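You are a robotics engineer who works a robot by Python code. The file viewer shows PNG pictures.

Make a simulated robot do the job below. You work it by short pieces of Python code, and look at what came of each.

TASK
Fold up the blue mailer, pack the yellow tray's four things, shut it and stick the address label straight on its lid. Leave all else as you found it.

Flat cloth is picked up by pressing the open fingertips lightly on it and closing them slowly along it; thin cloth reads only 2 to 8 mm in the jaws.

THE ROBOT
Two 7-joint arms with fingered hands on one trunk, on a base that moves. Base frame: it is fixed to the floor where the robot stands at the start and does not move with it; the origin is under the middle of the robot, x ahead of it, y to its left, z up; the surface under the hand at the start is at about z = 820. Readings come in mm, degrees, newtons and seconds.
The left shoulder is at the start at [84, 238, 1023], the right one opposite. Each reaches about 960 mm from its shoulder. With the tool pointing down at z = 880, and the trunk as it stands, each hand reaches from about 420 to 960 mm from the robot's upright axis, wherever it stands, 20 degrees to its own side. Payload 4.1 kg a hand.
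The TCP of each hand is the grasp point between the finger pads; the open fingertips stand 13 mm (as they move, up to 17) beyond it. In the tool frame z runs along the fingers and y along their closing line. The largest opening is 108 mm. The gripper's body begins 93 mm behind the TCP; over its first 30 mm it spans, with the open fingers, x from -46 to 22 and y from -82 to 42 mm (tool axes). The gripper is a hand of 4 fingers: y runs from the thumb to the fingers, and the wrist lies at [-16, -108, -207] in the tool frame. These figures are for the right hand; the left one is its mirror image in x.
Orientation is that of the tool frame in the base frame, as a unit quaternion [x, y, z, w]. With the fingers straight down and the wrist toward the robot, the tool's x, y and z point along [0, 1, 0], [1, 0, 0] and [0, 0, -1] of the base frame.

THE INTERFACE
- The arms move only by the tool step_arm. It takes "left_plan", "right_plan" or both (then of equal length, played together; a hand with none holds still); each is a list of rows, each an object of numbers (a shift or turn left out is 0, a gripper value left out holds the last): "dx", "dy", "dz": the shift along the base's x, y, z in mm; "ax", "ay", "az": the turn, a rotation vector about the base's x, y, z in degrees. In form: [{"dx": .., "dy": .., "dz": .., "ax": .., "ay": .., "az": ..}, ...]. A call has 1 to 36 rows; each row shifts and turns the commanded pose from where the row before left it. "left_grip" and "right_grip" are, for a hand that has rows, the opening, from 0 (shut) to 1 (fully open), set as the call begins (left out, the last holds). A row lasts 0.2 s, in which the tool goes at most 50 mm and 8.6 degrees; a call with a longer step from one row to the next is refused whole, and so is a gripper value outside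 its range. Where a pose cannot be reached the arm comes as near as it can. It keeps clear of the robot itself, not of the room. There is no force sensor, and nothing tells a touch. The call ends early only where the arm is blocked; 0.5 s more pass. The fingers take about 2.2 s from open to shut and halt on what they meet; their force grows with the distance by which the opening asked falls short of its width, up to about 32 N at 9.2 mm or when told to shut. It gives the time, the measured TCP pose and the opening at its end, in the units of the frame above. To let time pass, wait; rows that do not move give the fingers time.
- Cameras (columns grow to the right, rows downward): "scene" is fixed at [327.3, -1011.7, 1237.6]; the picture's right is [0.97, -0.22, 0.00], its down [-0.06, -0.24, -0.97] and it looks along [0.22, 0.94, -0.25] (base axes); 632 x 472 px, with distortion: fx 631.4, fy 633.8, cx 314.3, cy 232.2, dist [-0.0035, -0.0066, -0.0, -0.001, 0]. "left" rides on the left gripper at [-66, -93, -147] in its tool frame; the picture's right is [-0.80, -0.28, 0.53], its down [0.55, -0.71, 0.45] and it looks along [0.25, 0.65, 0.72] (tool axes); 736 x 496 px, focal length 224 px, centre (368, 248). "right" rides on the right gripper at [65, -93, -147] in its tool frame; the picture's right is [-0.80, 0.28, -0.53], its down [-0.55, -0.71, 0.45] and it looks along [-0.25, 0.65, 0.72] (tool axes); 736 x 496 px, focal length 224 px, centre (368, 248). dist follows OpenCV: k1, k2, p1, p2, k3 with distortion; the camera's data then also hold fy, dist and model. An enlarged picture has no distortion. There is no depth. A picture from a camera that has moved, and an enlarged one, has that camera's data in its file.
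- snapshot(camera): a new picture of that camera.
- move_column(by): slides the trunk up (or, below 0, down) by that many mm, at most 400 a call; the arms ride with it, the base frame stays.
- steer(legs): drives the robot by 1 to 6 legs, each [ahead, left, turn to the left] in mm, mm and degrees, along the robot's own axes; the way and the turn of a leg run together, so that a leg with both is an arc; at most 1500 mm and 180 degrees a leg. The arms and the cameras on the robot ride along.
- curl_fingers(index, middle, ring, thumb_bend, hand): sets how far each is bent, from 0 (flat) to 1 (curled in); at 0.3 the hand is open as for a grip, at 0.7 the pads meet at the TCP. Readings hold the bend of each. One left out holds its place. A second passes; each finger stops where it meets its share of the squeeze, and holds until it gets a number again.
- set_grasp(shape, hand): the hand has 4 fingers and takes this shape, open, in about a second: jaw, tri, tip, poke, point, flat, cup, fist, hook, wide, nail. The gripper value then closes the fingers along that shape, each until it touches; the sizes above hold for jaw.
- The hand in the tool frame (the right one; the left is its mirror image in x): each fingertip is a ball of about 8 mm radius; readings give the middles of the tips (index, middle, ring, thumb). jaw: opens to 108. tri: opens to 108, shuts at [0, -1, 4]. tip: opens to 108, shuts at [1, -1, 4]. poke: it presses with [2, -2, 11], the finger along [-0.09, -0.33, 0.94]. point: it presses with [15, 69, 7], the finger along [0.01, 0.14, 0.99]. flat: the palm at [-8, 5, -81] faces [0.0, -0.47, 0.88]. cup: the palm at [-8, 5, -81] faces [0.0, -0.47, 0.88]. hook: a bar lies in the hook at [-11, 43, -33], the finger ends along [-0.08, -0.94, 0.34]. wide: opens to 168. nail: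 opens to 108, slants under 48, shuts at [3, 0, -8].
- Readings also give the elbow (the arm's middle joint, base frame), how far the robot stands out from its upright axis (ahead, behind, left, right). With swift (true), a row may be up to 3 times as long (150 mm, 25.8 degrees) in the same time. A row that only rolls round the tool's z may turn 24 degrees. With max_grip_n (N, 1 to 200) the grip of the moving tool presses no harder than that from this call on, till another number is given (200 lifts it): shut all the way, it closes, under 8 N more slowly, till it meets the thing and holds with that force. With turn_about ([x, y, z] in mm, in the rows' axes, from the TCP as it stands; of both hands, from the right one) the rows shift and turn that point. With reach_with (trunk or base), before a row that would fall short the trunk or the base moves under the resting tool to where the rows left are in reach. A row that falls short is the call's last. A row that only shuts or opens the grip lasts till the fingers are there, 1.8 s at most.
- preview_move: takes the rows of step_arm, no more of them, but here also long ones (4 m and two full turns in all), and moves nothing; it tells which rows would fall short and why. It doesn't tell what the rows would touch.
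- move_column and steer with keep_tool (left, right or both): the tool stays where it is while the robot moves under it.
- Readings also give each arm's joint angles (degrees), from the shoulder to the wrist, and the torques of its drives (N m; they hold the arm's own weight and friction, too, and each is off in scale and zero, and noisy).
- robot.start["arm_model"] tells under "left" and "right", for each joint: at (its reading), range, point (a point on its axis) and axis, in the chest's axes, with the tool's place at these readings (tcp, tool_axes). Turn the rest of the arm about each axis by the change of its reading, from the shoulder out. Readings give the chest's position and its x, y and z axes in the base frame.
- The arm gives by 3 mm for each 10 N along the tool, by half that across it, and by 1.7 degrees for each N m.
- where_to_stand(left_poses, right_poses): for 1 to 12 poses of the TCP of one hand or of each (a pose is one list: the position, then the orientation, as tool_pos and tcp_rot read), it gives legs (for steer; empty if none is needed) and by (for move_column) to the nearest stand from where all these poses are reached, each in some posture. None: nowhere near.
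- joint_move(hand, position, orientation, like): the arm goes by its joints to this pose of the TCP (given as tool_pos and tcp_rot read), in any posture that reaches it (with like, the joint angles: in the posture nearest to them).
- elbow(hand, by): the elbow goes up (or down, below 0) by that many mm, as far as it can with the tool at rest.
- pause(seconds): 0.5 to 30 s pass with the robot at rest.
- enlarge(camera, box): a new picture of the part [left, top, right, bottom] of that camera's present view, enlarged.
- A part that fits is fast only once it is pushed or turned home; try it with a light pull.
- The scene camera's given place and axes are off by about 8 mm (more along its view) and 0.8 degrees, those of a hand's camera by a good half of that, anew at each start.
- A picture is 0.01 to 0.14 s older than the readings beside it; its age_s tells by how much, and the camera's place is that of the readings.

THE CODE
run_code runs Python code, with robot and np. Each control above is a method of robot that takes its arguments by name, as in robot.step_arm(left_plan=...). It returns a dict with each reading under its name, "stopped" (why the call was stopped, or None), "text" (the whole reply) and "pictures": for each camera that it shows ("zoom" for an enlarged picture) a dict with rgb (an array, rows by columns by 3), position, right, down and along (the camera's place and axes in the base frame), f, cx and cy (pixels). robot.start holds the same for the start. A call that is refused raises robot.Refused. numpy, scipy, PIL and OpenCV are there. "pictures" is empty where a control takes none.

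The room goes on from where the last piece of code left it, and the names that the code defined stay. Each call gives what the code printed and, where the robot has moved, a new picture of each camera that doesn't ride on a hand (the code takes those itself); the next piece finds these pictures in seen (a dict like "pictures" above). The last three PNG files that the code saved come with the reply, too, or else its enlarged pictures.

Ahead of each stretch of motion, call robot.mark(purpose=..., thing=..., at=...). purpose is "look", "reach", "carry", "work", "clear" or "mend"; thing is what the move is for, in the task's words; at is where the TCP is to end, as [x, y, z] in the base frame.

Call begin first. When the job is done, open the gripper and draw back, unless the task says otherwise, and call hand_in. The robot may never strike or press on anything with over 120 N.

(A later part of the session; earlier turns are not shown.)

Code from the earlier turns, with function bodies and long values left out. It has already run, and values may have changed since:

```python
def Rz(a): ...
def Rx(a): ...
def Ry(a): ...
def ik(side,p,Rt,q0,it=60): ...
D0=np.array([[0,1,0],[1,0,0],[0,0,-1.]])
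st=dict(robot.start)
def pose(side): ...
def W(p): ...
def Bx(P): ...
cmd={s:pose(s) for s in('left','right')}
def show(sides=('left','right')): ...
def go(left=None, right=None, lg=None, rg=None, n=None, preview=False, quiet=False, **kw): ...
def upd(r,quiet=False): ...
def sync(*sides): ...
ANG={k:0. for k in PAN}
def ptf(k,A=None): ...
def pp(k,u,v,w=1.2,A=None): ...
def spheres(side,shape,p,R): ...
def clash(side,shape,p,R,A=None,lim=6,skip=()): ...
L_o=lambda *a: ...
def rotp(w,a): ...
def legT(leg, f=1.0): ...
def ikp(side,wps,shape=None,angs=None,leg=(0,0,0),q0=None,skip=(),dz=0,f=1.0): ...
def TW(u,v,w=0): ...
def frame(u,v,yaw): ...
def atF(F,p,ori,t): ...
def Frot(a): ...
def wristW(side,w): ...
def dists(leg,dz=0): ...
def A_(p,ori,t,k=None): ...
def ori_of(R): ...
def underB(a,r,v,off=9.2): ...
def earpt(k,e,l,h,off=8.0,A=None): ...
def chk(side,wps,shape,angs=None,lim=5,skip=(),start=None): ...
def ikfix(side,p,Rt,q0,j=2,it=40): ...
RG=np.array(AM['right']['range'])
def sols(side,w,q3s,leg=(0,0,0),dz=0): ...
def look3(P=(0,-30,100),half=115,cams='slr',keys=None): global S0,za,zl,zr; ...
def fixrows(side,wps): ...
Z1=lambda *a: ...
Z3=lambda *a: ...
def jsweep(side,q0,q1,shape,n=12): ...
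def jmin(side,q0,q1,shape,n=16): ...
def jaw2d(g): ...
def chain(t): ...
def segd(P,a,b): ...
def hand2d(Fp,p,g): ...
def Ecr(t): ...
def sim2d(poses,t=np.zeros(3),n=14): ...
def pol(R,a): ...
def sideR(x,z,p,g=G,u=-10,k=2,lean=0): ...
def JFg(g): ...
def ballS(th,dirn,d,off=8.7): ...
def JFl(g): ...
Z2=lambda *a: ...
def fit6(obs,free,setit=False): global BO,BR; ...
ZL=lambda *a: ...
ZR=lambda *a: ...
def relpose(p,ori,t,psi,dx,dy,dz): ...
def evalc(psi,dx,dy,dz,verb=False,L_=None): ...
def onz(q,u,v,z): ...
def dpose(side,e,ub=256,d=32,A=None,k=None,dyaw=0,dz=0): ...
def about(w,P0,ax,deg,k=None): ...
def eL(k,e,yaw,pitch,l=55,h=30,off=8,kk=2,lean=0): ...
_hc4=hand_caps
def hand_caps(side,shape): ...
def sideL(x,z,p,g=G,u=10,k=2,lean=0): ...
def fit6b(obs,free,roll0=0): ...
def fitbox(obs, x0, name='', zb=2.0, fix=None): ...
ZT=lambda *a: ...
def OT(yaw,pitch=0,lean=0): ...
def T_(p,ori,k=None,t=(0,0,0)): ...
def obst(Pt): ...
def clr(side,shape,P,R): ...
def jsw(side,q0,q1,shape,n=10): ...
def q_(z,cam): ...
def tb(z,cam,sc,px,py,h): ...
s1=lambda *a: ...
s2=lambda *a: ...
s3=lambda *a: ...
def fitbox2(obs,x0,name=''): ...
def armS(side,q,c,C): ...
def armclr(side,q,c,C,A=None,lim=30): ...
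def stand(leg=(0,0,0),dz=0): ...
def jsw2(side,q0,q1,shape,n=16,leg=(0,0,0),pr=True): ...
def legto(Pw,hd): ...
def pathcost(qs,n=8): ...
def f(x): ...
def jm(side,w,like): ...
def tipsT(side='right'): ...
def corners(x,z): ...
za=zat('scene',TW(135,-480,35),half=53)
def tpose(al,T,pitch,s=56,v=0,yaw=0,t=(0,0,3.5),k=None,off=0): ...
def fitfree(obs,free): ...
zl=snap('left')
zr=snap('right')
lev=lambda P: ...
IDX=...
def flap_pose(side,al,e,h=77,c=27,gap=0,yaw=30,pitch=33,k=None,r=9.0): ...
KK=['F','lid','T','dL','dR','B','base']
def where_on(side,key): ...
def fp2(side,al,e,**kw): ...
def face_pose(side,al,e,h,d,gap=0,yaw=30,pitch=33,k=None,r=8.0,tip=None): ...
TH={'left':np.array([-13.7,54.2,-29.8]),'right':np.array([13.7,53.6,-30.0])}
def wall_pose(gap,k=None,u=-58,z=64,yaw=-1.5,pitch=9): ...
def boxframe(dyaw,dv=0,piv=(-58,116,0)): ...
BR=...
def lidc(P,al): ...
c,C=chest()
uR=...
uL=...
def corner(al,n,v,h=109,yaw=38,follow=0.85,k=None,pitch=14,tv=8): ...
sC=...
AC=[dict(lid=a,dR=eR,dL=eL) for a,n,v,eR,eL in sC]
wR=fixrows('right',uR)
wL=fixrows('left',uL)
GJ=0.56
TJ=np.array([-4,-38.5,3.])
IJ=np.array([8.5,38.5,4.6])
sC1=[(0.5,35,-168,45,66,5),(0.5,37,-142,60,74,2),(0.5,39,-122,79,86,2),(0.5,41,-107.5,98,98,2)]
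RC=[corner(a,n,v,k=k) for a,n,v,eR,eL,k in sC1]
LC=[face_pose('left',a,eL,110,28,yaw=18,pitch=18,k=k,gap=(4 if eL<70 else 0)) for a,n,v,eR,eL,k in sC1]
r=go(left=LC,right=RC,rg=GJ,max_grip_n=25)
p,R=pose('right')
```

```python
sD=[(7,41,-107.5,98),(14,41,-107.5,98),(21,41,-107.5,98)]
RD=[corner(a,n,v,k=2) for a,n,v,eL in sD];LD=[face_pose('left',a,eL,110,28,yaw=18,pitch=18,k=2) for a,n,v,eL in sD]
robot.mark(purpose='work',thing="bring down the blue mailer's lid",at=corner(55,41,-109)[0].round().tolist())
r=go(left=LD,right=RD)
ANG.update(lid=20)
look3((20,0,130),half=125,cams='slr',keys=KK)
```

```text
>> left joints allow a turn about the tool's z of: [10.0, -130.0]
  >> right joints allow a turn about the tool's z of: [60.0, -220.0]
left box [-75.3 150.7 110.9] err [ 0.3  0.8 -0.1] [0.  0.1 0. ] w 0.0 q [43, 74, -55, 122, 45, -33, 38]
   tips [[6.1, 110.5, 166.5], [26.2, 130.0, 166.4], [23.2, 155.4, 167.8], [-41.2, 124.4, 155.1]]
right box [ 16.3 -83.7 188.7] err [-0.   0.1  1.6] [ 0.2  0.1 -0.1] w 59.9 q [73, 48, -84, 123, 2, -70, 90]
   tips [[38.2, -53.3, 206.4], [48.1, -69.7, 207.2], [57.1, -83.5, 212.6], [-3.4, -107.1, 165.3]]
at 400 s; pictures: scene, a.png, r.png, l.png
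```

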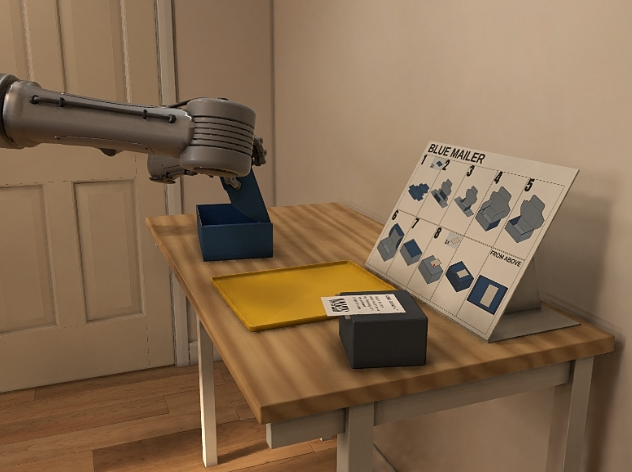

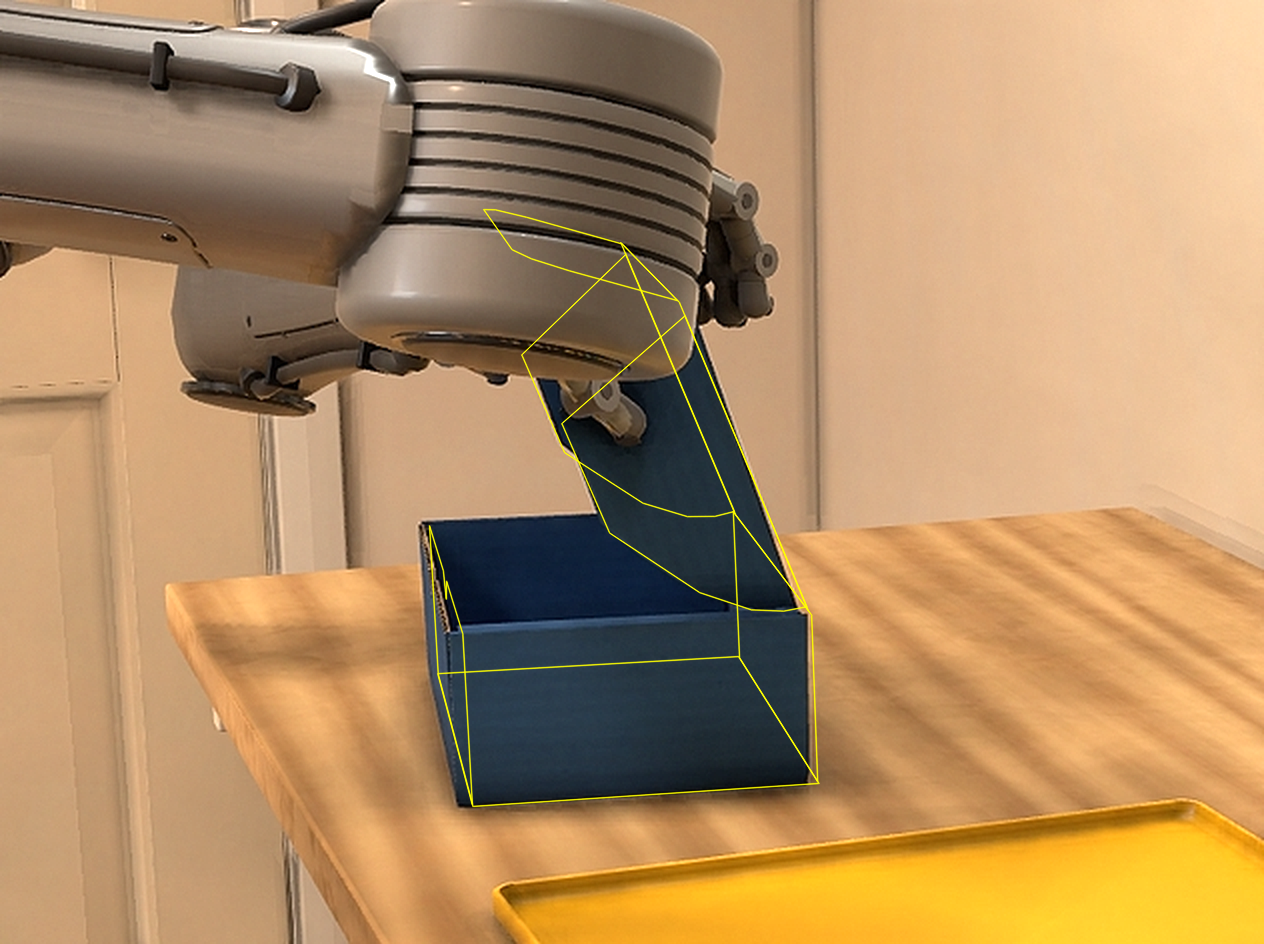

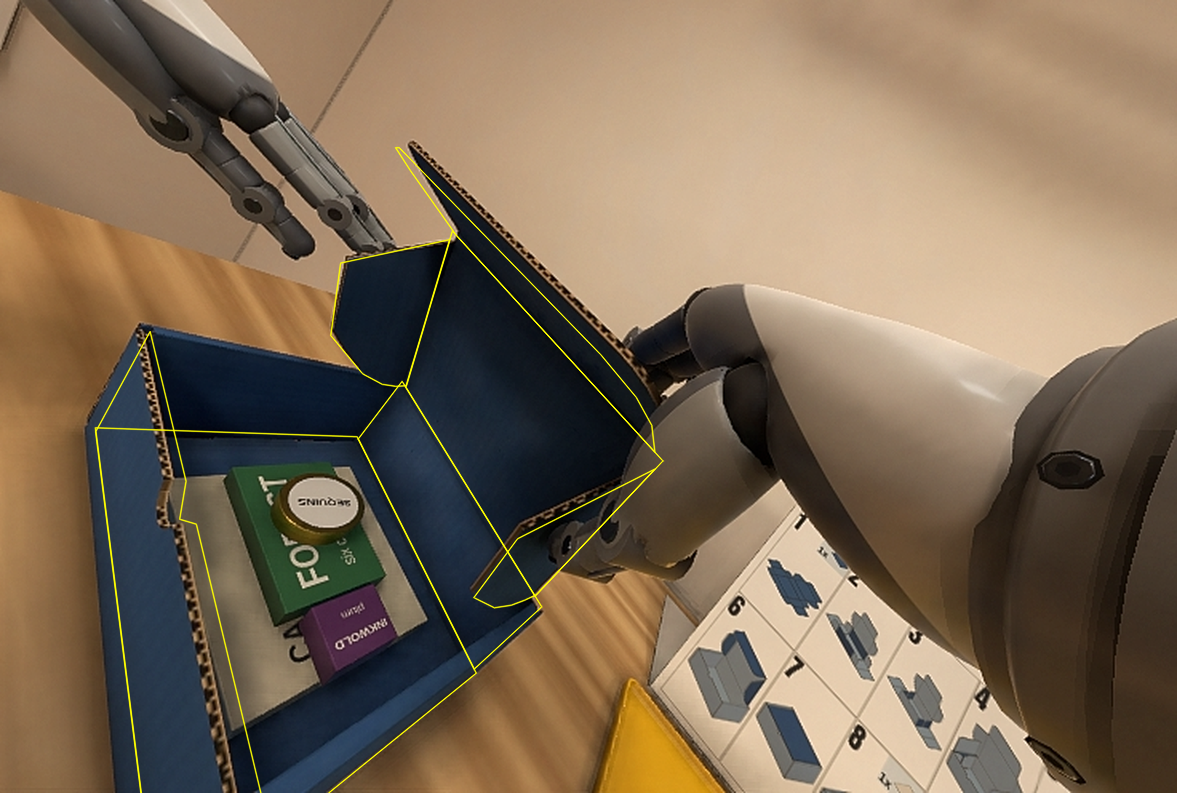

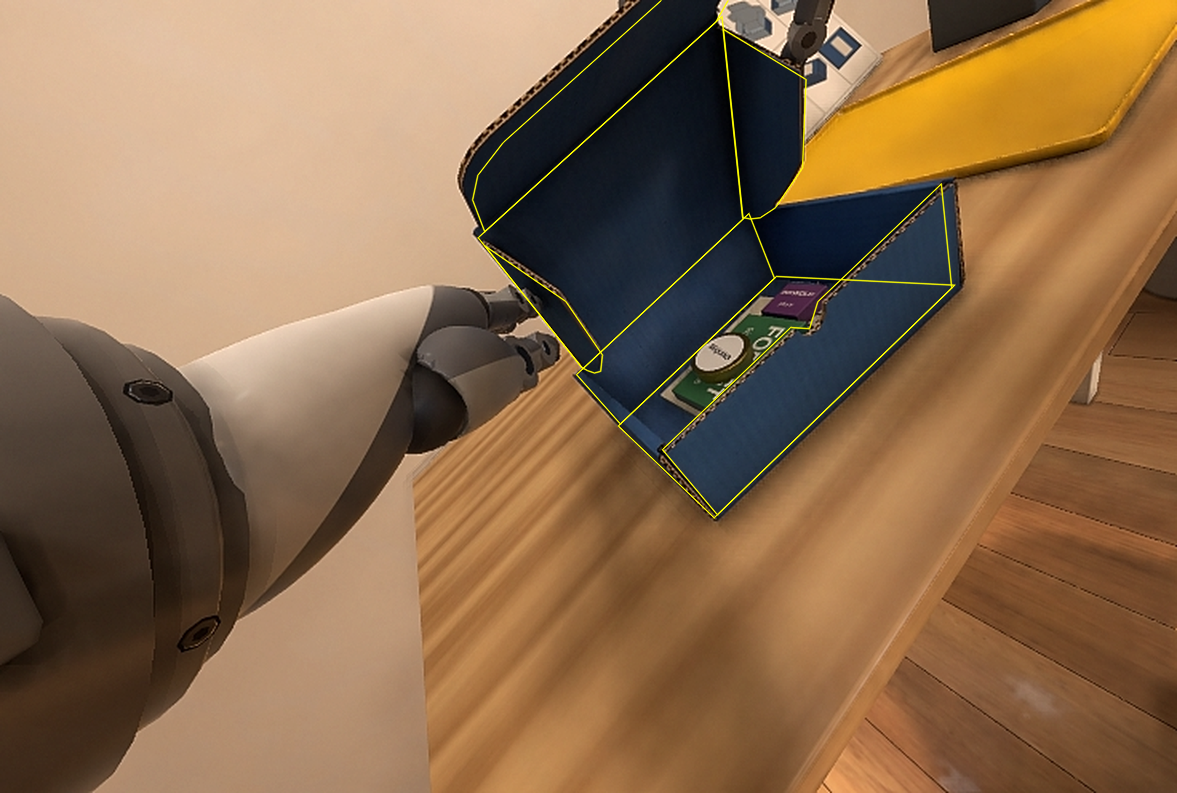

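```python
import inspect
print(KK)
look3((0,-10,110),135,'slr',keys=KK)
```

```text
['F', 'lid', 'T', 'dL', 'dR', 'B', 'base']
at 400 s; pictures: a.png, r.png, l.png
```

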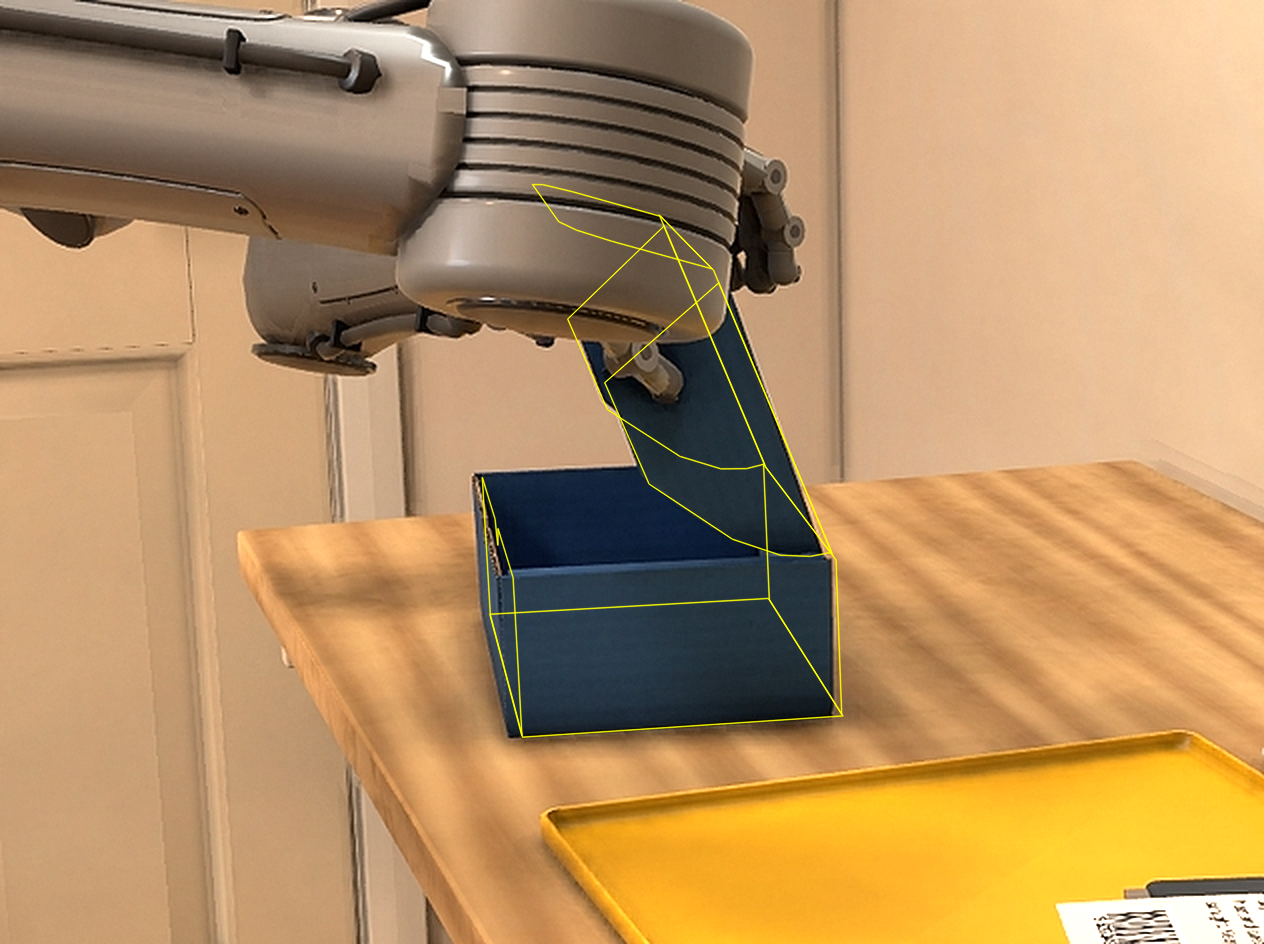

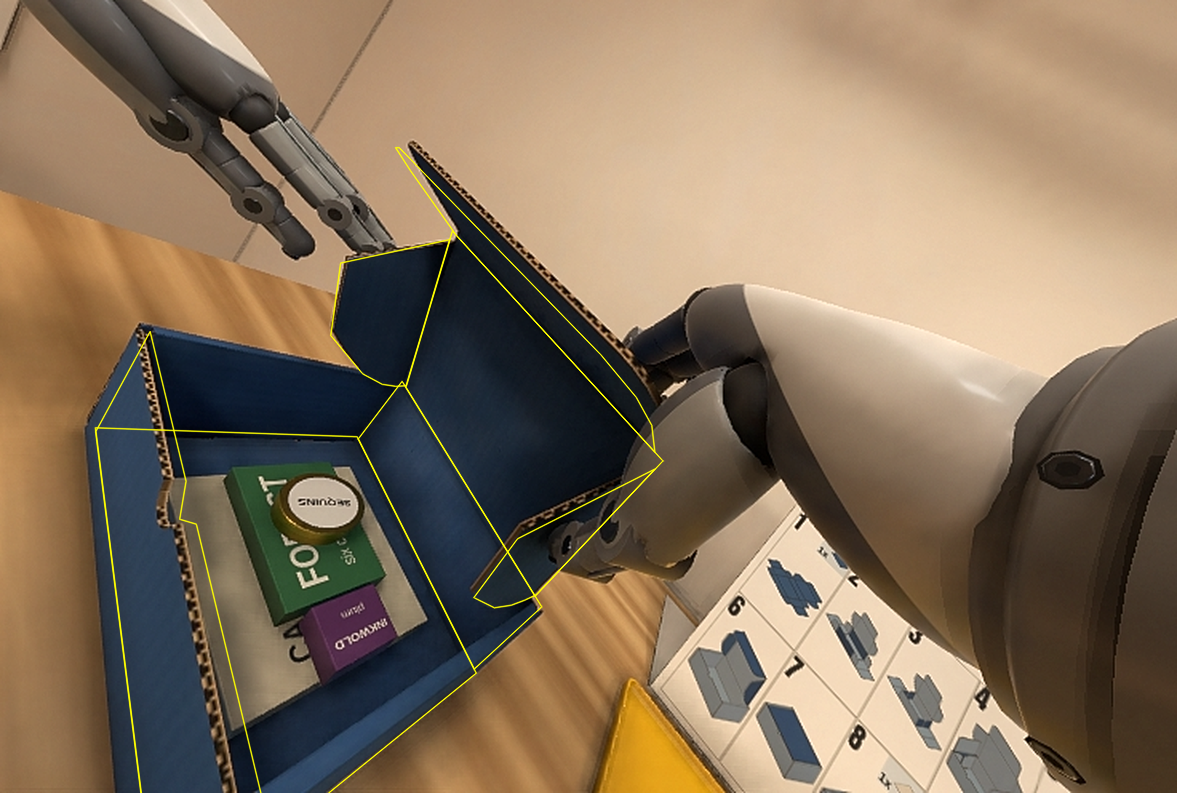

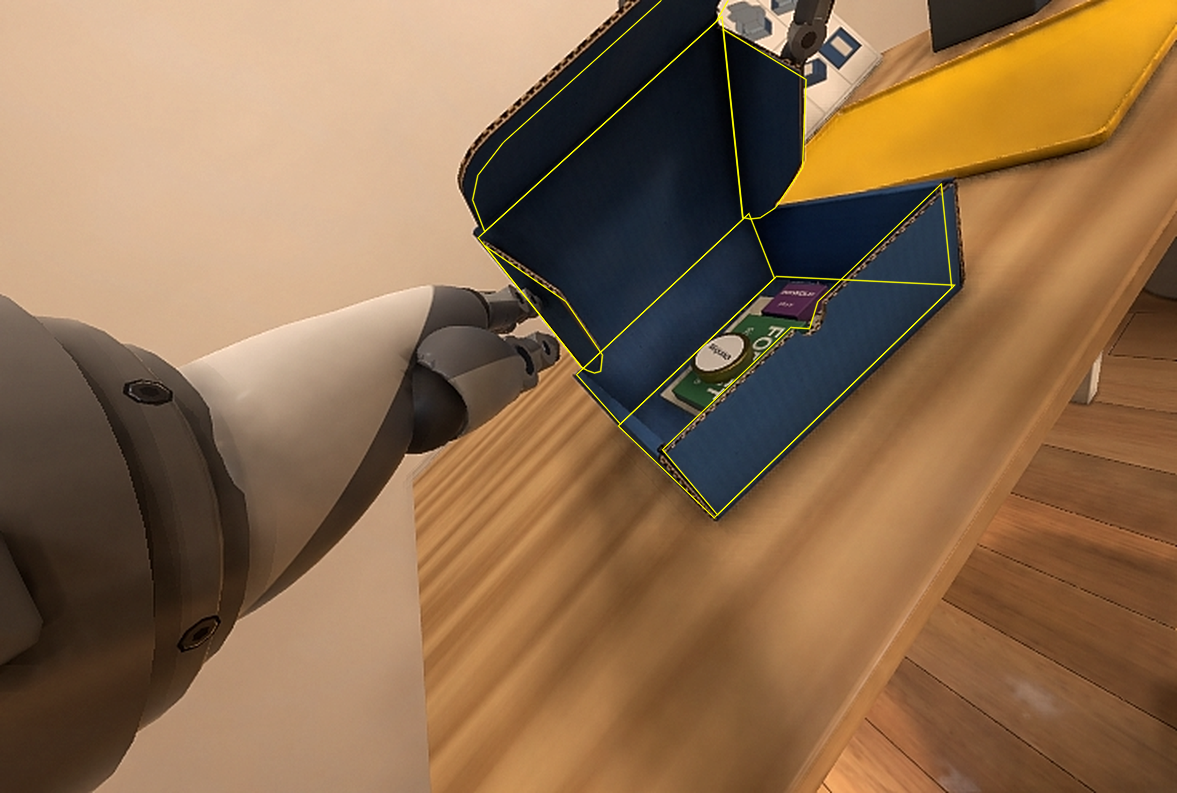

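```python
obs=[(za,'scene',2.0,510,738,'base',-77.5,-116,0),(za,'scene',2.0,839,716,'base',77,-116,0),
(za,'scene',2.0,497,573,'F',-153,-115,0),(za,'scene',2.0,474,475,'F',-153,115,0),(za,'scene',2.0,836,556,'B',153,-113,0),
(zr,'right',1.6,141,325,'F',-153,114,0),(zr,'right',1.6,87,425,'base',-77.5,116,0),(zr,'right',1.6,457,232,'lid',302,105,1.2),(zr,'right',1.6,343,258,'dL',271.8,171.9,1.2),(zr,'right',1.6,331,335,'dL',219,171.9,1.2),
(zr,'right',1.6,523,525,'dR',271.8,-171.9,1.2),(zr,'right',1.6,472,588,'dR',219,-171.9,1.2),(zr,'right',1.6,411,144,'T',368,88,1.2),
(zl,'left',1.6,716,521,'base',-77.5,116,0),(zl,'left',1.6,965,285,'base',-77.5,-116,0),(zl,'left',1.6,955,181,'F',-153,-114,0),(zl,'left',1.6,660,450,'F',-153,114,0),(zl,'left',1.6,577,375,'B',153,114,0),(zl,'left',1.6,474,233,'lid',302,105,0),(zl,'left',1.6,806,77,'dR',271.8,-171.9,1.2),(zl,'left',1.6,803,162,'dR',219,-171.9,1.2)]
fit6(obs,['lid','dL','dR','T'],setit=False)
print(Bx(pose('right')[0]),Bx(cmd['right'][0]),Bx(pose('left')[0]),Bx(cmd['left'][0]))
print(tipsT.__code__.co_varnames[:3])
for s in('left','right'):
    p,R=pose(s);print(s,[Bx(p+R@np.array(t)).round(1).tolist() for t in st[s+'_fingertips']])
```

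```text
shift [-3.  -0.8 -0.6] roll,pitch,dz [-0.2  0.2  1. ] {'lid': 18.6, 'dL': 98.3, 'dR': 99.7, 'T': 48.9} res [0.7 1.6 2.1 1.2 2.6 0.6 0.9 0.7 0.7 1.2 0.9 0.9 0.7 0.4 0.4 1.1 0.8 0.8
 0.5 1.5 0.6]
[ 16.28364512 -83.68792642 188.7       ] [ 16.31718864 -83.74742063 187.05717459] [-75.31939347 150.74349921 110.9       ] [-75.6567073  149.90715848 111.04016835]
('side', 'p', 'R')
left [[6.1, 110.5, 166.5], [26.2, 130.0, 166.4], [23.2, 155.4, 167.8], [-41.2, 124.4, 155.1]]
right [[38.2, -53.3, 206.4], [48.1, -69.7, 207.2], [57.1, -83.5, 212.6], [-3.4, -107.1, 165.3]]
at 400 s; pictures: none, as the robot has not moved
```

```python
fit6(obs,['lid','dL','dR','T'],setit=True)
als=[28,37]
wr=[corner(a,41,-107.5,k=2) for a in als]
wl=[face_pose('left',a,e,110,28,yaw=18,pitch=18,k=2) for a,e in zip(als,(98,97))]
angs=[dict(lid=a-1.5,dL=97,dR=98) for a in als]
chk('right',wr,'jaw',angs) if False else None
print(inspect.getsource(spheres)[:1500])
chk('left',wl,'flat',angs)
r=go(left=wl,right=wr,preview=True)
for w in wr: print(Bx(w[0]+w[1]@TJ).round(1),Bx(w[0]+w[1]@IJ).round(1))
```

```text
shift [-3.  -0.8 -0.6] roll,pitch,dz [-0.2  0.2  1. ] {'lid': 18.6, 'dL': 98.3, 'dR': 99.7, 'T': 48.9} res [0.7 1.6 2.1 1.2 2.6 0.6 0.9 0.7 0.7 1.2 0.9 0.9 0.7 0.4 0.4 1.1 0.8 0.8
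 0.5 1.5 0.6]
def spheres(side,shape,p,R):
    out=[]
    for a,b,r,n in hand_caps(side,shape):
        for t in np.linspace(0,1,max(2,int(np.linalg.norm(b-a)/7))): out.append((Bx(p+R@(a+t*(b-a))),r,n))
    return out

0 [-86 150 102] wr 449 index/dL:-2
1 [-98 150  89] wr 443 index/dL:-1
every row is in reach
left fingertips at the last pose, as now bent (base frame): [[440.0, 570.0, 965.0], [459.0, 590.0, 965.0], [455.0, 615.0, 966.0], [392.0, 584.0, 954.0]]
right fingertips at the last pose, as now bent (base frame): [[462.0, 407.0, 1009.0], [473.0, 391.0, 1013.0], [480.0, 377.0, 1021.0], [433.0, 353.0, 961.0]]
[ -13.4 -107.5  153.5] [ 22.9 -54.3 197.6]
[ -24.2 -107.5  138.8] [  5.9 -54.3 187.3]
at 400 s; pictures: scene
```

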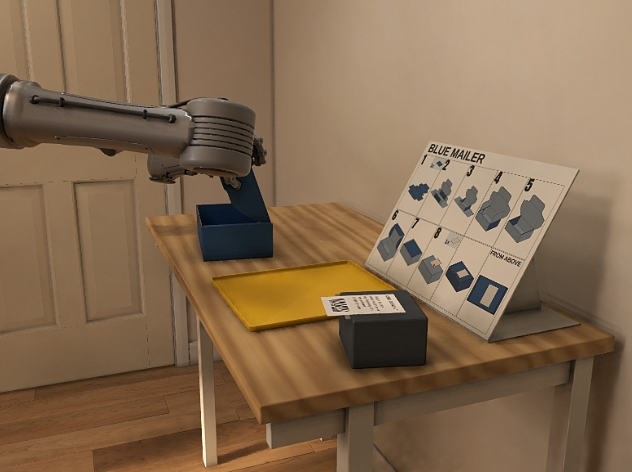

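```python
robot.mark(purpose='work',thing='blue mailer lid',at=wr[-1][0].round().tolist())
go(left=wl,right=wr)
ANG.update(lid=35,dL=97,dR=98)
look3((0,-10,100),135,'slr',keys=KK)
```

```text
>> left joints allow a turn about the tool's z of: [10.0, -130.0]
  >> right joints allow a turn about the tool's z of: [100.0, -190.0]
left box [-97.1 150.1  88.9] err [ 0.9 -0.3  0.2] [-0.2  0.   0.5] w 103.7 q [38, 75, -54, 124, 41, -31, 40]
   tips [[-14.1, 111.9, 148.7], [4.5, 130.4, 144.6], [1.4, 155.8, 145.8], [-62.8, 124.3, 133.3]]
right box [ -9.5 -84.1 168.4] err [ 0.8 -0.3  2.2] [-0.  -0.1 -0.1] w 59.9 q [69, 43, -90, 123, -18, -80, 90]
   tips [[5.9, -55.5, 189.4], [16.9, -70.0, 193.9], [24.4, -83.7, 201.4], [-23.1, -107.6, 141.1]]
at 401 s; pictures: scene, a.png, r.png, l.png
```

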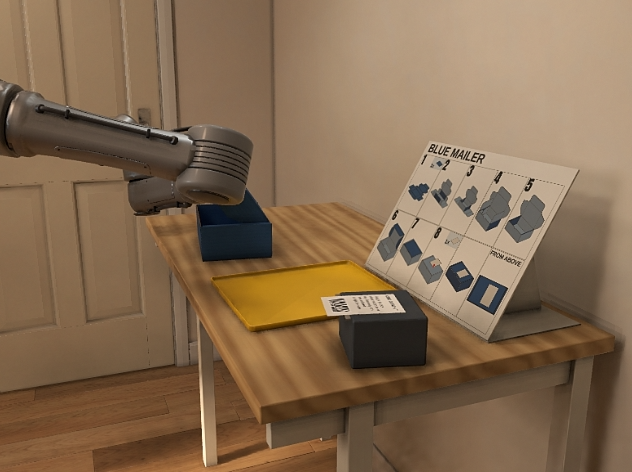

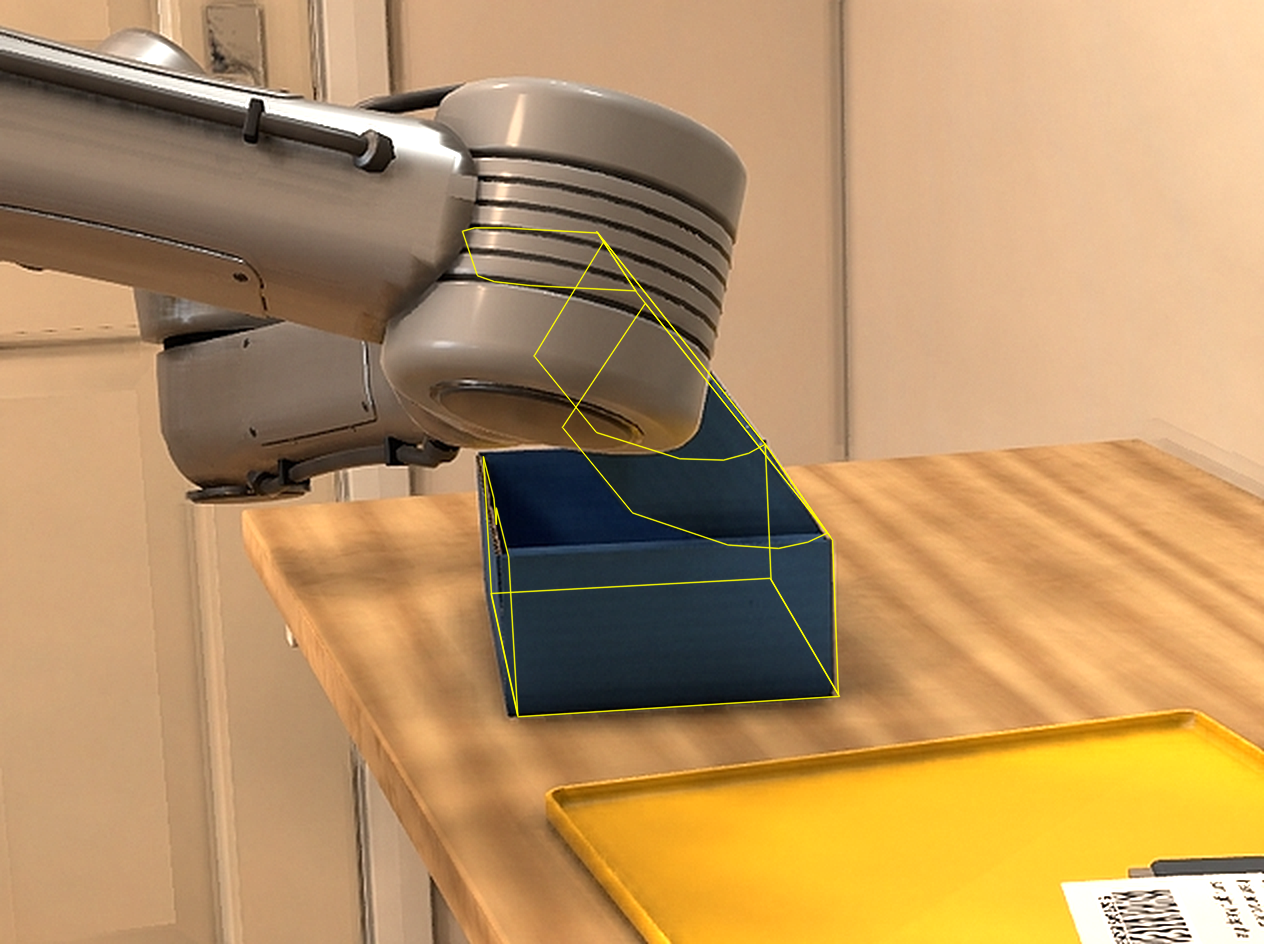

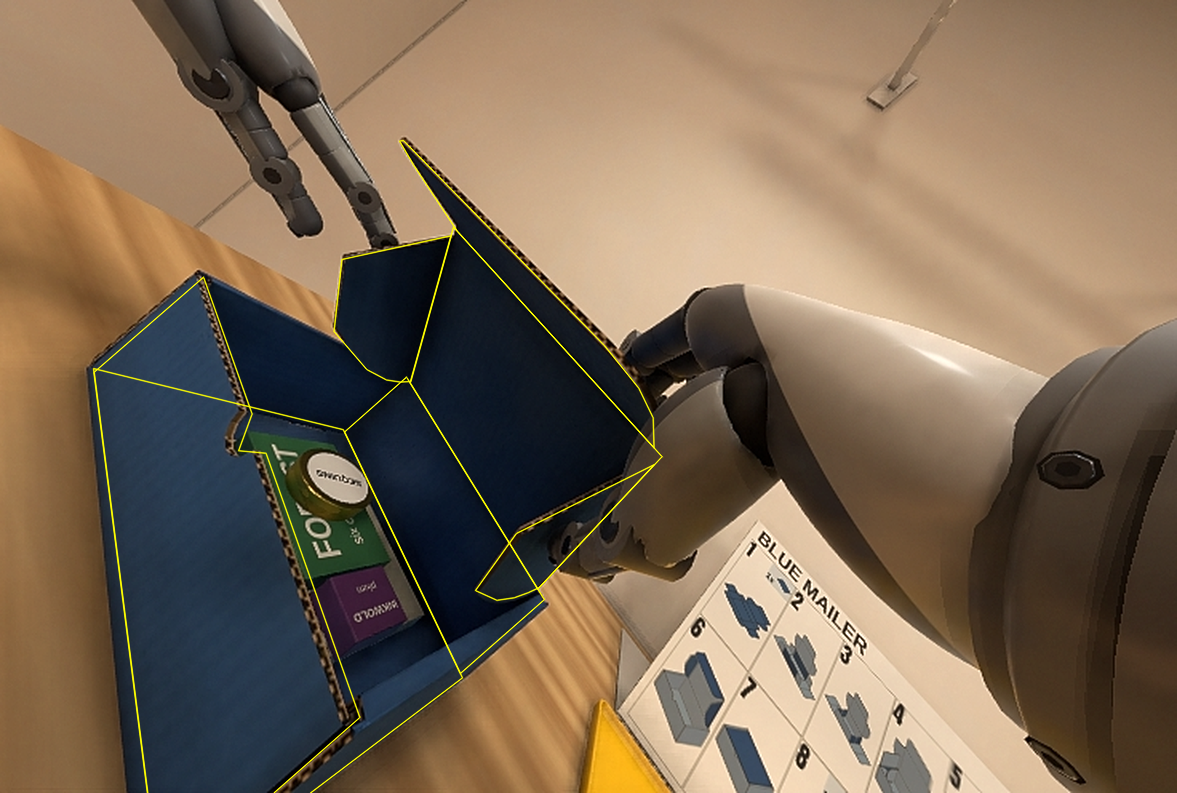

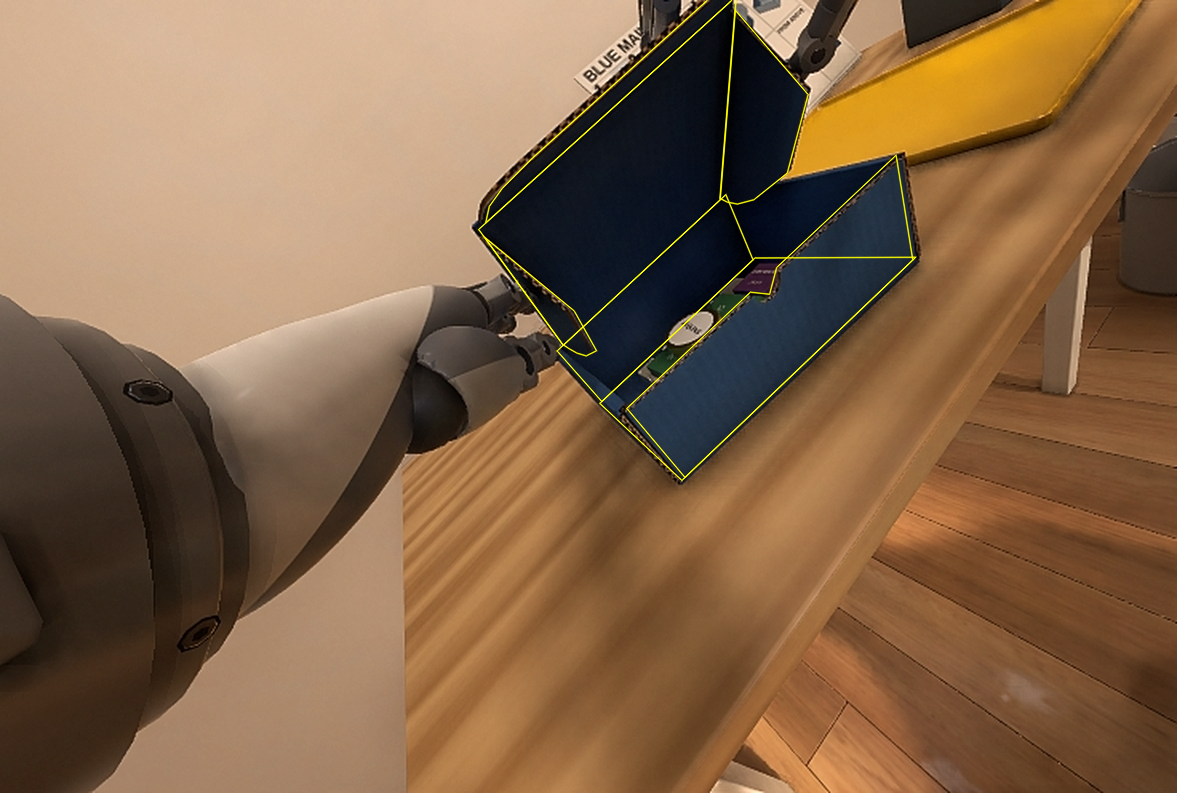

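```python
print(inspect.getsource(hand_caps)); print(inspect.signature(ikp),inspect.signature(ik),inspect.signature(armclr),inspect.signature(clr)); print(RG)
print(st['left_fingertips'],st['right_fingertips'],TJ,IJ,IDX)
print(lidc(pose('right')[0]+pose('right')[1]@np.array(st['right_fingertips'][0]),35))
```

```text
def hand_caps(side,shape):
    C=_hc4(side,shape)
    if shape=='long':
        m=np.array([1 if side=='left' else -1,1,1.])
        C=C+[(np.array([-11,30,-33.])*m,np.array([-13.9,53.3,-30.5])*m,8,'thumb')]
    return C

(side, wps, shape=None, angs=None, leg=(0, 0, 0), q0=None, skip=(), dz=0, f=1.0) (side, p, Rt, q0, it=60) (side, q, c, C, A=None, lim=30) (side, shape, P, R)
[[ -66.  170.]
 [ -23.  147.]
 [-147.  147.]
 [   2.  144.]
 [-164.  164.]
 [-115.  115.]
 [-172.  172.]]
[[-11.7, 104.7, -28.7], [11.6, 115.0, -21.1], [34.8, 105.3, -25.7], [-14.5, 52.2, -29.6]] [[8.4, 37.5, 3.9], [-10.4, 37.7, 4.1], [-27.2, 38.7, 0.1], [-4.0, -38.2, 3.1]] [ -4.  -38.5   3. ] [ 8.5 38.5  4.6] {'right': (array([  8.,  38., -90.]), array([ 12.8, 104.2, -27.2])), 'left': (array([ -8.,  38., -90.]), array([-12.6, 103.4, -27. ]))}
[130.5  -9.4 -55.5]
at 401 s; pictures: none, as the robot has not moved
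```

```python
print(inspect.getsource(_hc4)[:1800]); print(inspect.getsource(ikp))
R35=cmd['right'][1].copy()
def lidR(al,roll,h=130.5,v=-55,n=-7.5,k=None,un=0):
    R=BR@Rx(-roll)@Ry(un)@BR.T@R35
    w=(W(pp('lid',153+h,v,n,dict(ANG,lid=al)))-R@IJ,R);return w if k is None else w+(k,)
print(Bx(lidR(35,0)[0]),Bx(cmd['right'][0]))
for al,ro,un in((46,6,0),(55,13,0),(67,16,0),(67,16,8)):
    w=lidR(al,ro,un=un);print(al,[lidc(w[0]+w[1]@np.array(t),al).tolist() for t in st['right_fingertips']],Bx(w[0]+w[1]@TJ).round(),Bx(wristW('right',w)).round())
```

```text
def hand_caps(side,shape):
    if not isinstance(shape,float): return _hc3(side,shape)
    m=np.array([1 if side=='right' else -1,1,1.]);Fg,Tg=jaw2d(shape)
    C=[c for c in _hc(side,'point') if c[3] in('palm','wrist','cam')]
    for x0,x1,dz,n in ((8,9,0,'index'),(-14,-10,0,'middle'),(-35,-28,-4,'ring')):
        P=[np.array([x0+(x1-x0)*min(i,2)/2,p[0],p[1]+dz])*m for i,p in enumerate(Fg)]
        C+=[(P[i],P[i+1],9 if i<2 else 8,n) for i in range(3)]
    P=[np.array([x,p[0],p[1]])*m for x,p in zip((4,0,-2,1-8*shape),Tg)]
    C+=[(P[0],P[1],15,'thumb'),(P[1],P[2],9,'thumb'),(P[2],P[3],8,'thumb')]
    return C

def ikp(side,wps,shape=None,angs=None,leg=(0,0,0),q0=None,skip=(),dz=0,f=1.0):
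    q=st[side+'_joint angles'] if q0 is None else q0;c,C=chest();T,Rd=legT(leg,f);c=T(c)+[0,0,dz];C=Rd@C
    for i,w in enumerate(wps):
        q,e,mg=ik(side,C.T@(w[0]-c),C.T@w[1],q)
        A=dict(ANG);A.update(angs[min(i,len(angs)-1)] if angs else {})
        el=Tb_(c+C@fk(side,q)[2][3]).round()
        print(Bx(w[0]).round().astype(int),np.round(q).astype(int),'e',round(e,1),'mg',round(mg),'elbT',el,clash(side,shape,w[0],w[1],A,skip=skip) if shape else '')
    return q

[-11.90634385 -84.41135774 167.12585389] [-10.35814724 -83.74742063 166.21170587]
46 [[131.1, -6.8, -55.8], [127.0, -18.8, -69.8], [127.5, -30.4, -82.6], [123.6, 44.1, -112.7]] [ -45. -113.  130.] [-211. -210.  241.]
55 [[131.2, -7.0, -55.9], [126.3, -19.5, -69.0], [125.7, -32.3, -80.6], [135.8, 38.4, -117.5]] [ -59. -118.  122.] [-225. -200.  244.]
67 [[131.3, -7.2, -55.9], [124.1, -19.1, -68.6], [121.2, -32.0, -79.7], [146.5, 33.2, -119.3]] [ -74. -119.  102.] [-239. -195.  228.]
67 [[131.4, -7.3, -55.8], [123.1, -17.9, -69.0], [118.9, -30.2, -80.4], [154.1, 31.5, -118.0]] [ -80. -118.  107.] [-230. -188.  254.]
at 401 s; pictures: none, as the robot has not moved
```

```python
MT=np.array([11.6,115.0,-21.1])
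oL=(-15,17,0)
def LM(p,k=None,o=None): return A_(p,o or oL,MT,k)
def tuckL(al,T,s=45,v=5,gap=0,k=None): 
    return LM(pp('T',302+s,v,-(7.5+gap),dict(ANG,lid=al,T=T)),k)
wr=[lidR(45,5,k=2),lidR(54,12,k=2)]
wl=[LM((-12,143,152),2),LM((-58,138,182),2),LM((-86,70,182),2),tuckL(54,49,gap=14,k=2)]
chk('left',wl,'flat',[dict(lid=45,dL=90),dict(lid=54,dL=87)])
chk('right',wr,0.56,[dict(lid=45,dR=94),dict(lid=54,dR=88)])
q=ikp('right',wr+[lidR(67,16,un=6)]);q=ikp('left',wl)
fold=[tuckL(54,T,k=1) for T in(49,62,76,90,100,109)]
chk('left',fold,'flat',[dict(lid=54,dL=87,T=T) for T in(49,62,76,90,100,109)],start=wl[-1][:2])
```

```text
0 [-115  159   98] wr 425 index/dL:1
1 [-161  154  128] wr 381 
2 [-189   86  128] wr 319 
3 [-200   21  120] wr 280 
0 [-30 -86 156] wr 379 index/lid:-1 thumb/dR:-1
1 [-44 -88 145] wr 375 index/lid:-2 thumb/dR:0
[-30 -86 156] [ 39  25 -59 123 -22 -76  47] e 0.0 mg 21 elbT [-282. -543.   84.] 
[-44 -88 145] [ 32  16 -52 123 -23 -79  29] e 0.0 mg 21 elbT [-325. -499.   40.] 
[-62 -89 124] [ 31  11 -51 123 -21 -86  24] e 0.0 mg 21 elbT [-342. -470.   28.] 
[-115  159   98] [ 35  76 -49 126  41 -35  41] e 0.0 mg 18 elbT [-557.  362.  284.] 
[-161  154  128] [ 30  84 -45 134  41 -34  45] e 0.0 mg 10 elbT [-597.  373.  322.] 
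[-189   86  128] [ 30  81 -49 144  28 -44  57] e 0.0 mg 0 elbT [-586.  369.  299.] 
[-200   21  120] [ 35  73 -58 144  18 -56  64] e 53.3 mg 0 elbT [-544.  355.  263.] 
0 [-197   21  106] wr 287 index/T:3 middle/T:-4 ring/T:-4
1 [-195   21   96] wr 291 middle/T:-3 ring/T:2
2 [-191   21   86] wr 298 middle/T:-3 ring/T:3
3 [-184   21   77] wr 307 middle/T:-3 ring/T:3
4 [-178   21   72] wr 314 middle/T:-3 ring/T:3
5 [-172   21   68] wr 321 middle/T:-2 ring/T:3
at 401 s; pictures: none, as the robot has not moved
```

```python
FT=[np.array(t) for t in([-12.6,103.4,-27],[11.6,115.0,-21.1],[34.8,105.3,-25.7])]
oL=(-42,15,0)
def onpanel(k,u,v,A,o,gap=0,r=7.5,n=None):
    w=A_(pp(k,u,v,-r,A),o,MT);Rk,tk=ptf(k,A)
    d=min(-(Rk.T@(Bx(w[0]+w[1]@t)-tk))[2] for t in FT)
    w=(w[0]+BR@Rk@np.array([0,0,-(r+gap-d)]),w[1]);return w if n is None else w+(n,)
def tuckL(al,T,s=45,v=0,gap=0,k=None): return onpanel('T',302+s,v,dict(ANG,lid=al,T=T),oL,gap,n=k)
wl=[LM((-10,144,152),2,(-21,17,0)),LM((-50,138,184),2,(-30,16,0)),LM((-84,70,184),2,(-38,15,0)),tuckL(54,49,gap=14,k=2)]
chk('left',wl,'flat',[dict(lid=45,dL=90),dict(lid=54,dL=87)])
Ts=(49,62,76,90,100,109)
fold=[tuckL(54,T,k=1) for T in Ts]
chk('left',fold,'flat',[dict(lid=54,dL=87,T=T) for T in Ts],start=wl[-1][:2])
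q=ikp('left',wl+fold+[tuckL(67,105,s=38)])
for w in fold+[tuckL(67,105,s=38)]: print([Bx(w[0]+w[1]@t).round().tolist() for t in FT+[TH['left']]])
r=go(left=wl,right=wr,preview=True)
```

```text
0 [-111  170   98] wr 450 index/dL:1
1 [-146  180  132] wr 450 
2 [-174  126  134] wr 415 
3 [-183   62  124] wr 382 
0 [-180   62  110] wr 387 middle/T:-7 ring/T:-9
1 [-179   62  101] wr 390 middle/T:-2 ring/T:-1
2 [-176   62   92] wr 394 middle/T:0 ring/T:-1
3 [-171   62   84] wr 400 middle/T:2 ring/T:-1
4 [-166   62   78] wr 405 middle/T:3 ring/T:-1
5 [-161   62   74] wr 410 middle/T:4 ring/T:-1
[-111  170   98] [ 39  79 -53 123  55 -28  27] e 0.0 mg 21 elbT [-554.  365.  305.] 
[-146  180  132] [ 38  86 -45 125  85 -30   0] e 0.0 mg 19 elbT [-581.  372.  345.] 
[-174  126  134] [ 32  82 -36 131  86 -37  -3] e 0.0 mg 13 elbT [-584.  371.  319.] 
[-183   62  124] [ 33  77 -39 137  74 -40   6] e 0.0 mg 7 elbT [-561.  364.  288.] 
[-180   62  110] [ 33  76 -41 136  73 -39   5] e 0.0 mg 8 elbT [-559.  362.  279.] 
[-179   62  101] [ 32  75 -41 136  72 -38   5] e 0.0 mg 8 elbT [-559.  361.  275.] 
[-176   62   92] [ 32  74 -43 135  71 -38   5] e 0.0 mg 9 elbT [-557.  359.  269.] 
[-171   62   84] [ 32  73 -43 134  70 -38   4] e 0.0 mg 10 elbT [-553.  357.  262.] 
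[-166   62   78] [ 32  72 -44 133  69 -38   4] e 0.0 mg 11 elbT [-549.  355.  258.] 
[-161   62   74] [ 33  71 -45 132  69 -38   3] e 0.0 mg 12 elbT [-545.  353.  253.] 
[-171   62   47] [ 30  71 -46 131  66 -36   2] e 0.0 mg 13 elbT [-555.  352.  242.] 
[[-119.0, -9.0, 163.0], [-94.0, -0.0, 160.0], [-86.0, 24.0, 162.0], [-156.0, 22.0, 153.0]]
[[-118.0, -9.0, 154.0], [-93.0, 0.0, 151.0], [-85.0, 24.0, 153.0], [-155.0, 22.0, 144.0]]
[[-115.0, -9.0, 145.0], [-90.0, 0.0, 142.0], [-82.0, 24.0, 144.0], [-152.0, 22.0, 135.0]]
[[-111.0, -9.0, 136.0], [-85.0, -0.0, 134.0], [-77.0, 24.0, 136.0], [-147.0, 22.0, 126.0]]
[[-106.0, -9.0, 131.0], [-80.0, -0.0, 128.0], [-73.0, 24.0, 130.0], [-142.0, 22.0, 121.0]]
[[-101.0, -9.0, 126.0], [-75.0, -0.0, 124.0], [-67.0, 24.0, 126.0], [-137.0, 22.0, 116.0]]
[[-110.0, -9.0, 100.0], [-84.0, -0.0, 97.0], [-77.0, 24.0, 99.0], [-147.0, 22.0, 90.0]]
every row is in reach
left fingertips at the last pose, as now bent (base frame): [[335.0, 449.0, 998.0], [360.0, 459.0, 994.0], [367.0, 484.0, 996.0], [296.0, 481.0, 987.0]]
right fingertips at the last pose, as now bent (base frame): [[427.0, 404.0, 980.0], [439.0, 391.0, 988.0], [447.0, 380.0, 998.0], [400.0, 343.0, 945.0]]
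at 401 s; pictures: scene
```

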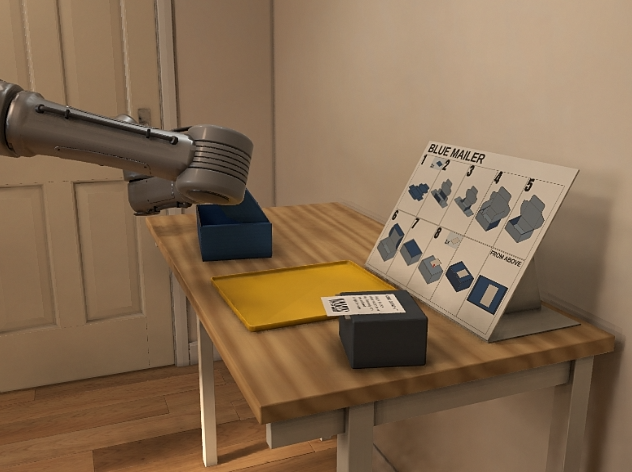

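```python
robot.mark(purpose='work',thing='blue mailer lid and tuck',at=wl[-1][0].round().tolist())
go(left=wl,right=wr)
ANG.update(lid=54,dL=87,dR=87)
look3((-20,-10,100),135,'slr',keys=KK)
```

```text
>> left joints allow a turn about the tool's z of: [0.0, -30.0]
  >> right joints allow a turn about the tool's z of: [90.0, -110.0]
left box [-184.5   61.6  123.2] err [-1.1 -0.5 -0.3] [-0.2  0.   0.1] w 0.0 q [52, 86, -65, 139, 68, -25, 14]
   tips [[-123.3, -10.6, 175.6], [-98.1, -0.2, 173.5], [-90.5, 24.1, 175.3], [-162.3, 22.3, 165.4]]
right box [-44.2 -88.2 145.1] err [-0.1 -0.1  0.3] [ 0.1 -0.1 -0.1] w 60.1 q [72, 39, -94, 127, -11, -88, 81]
   tips [[-28.7, -56.0, 159.7], [-17.7, -69.2, 167.1], [-10.2, -81.1, 177.2], [-57.8, -116.9, 123.3]]
at 403 s; pictures: scene, a.png, r.png, l.png
```

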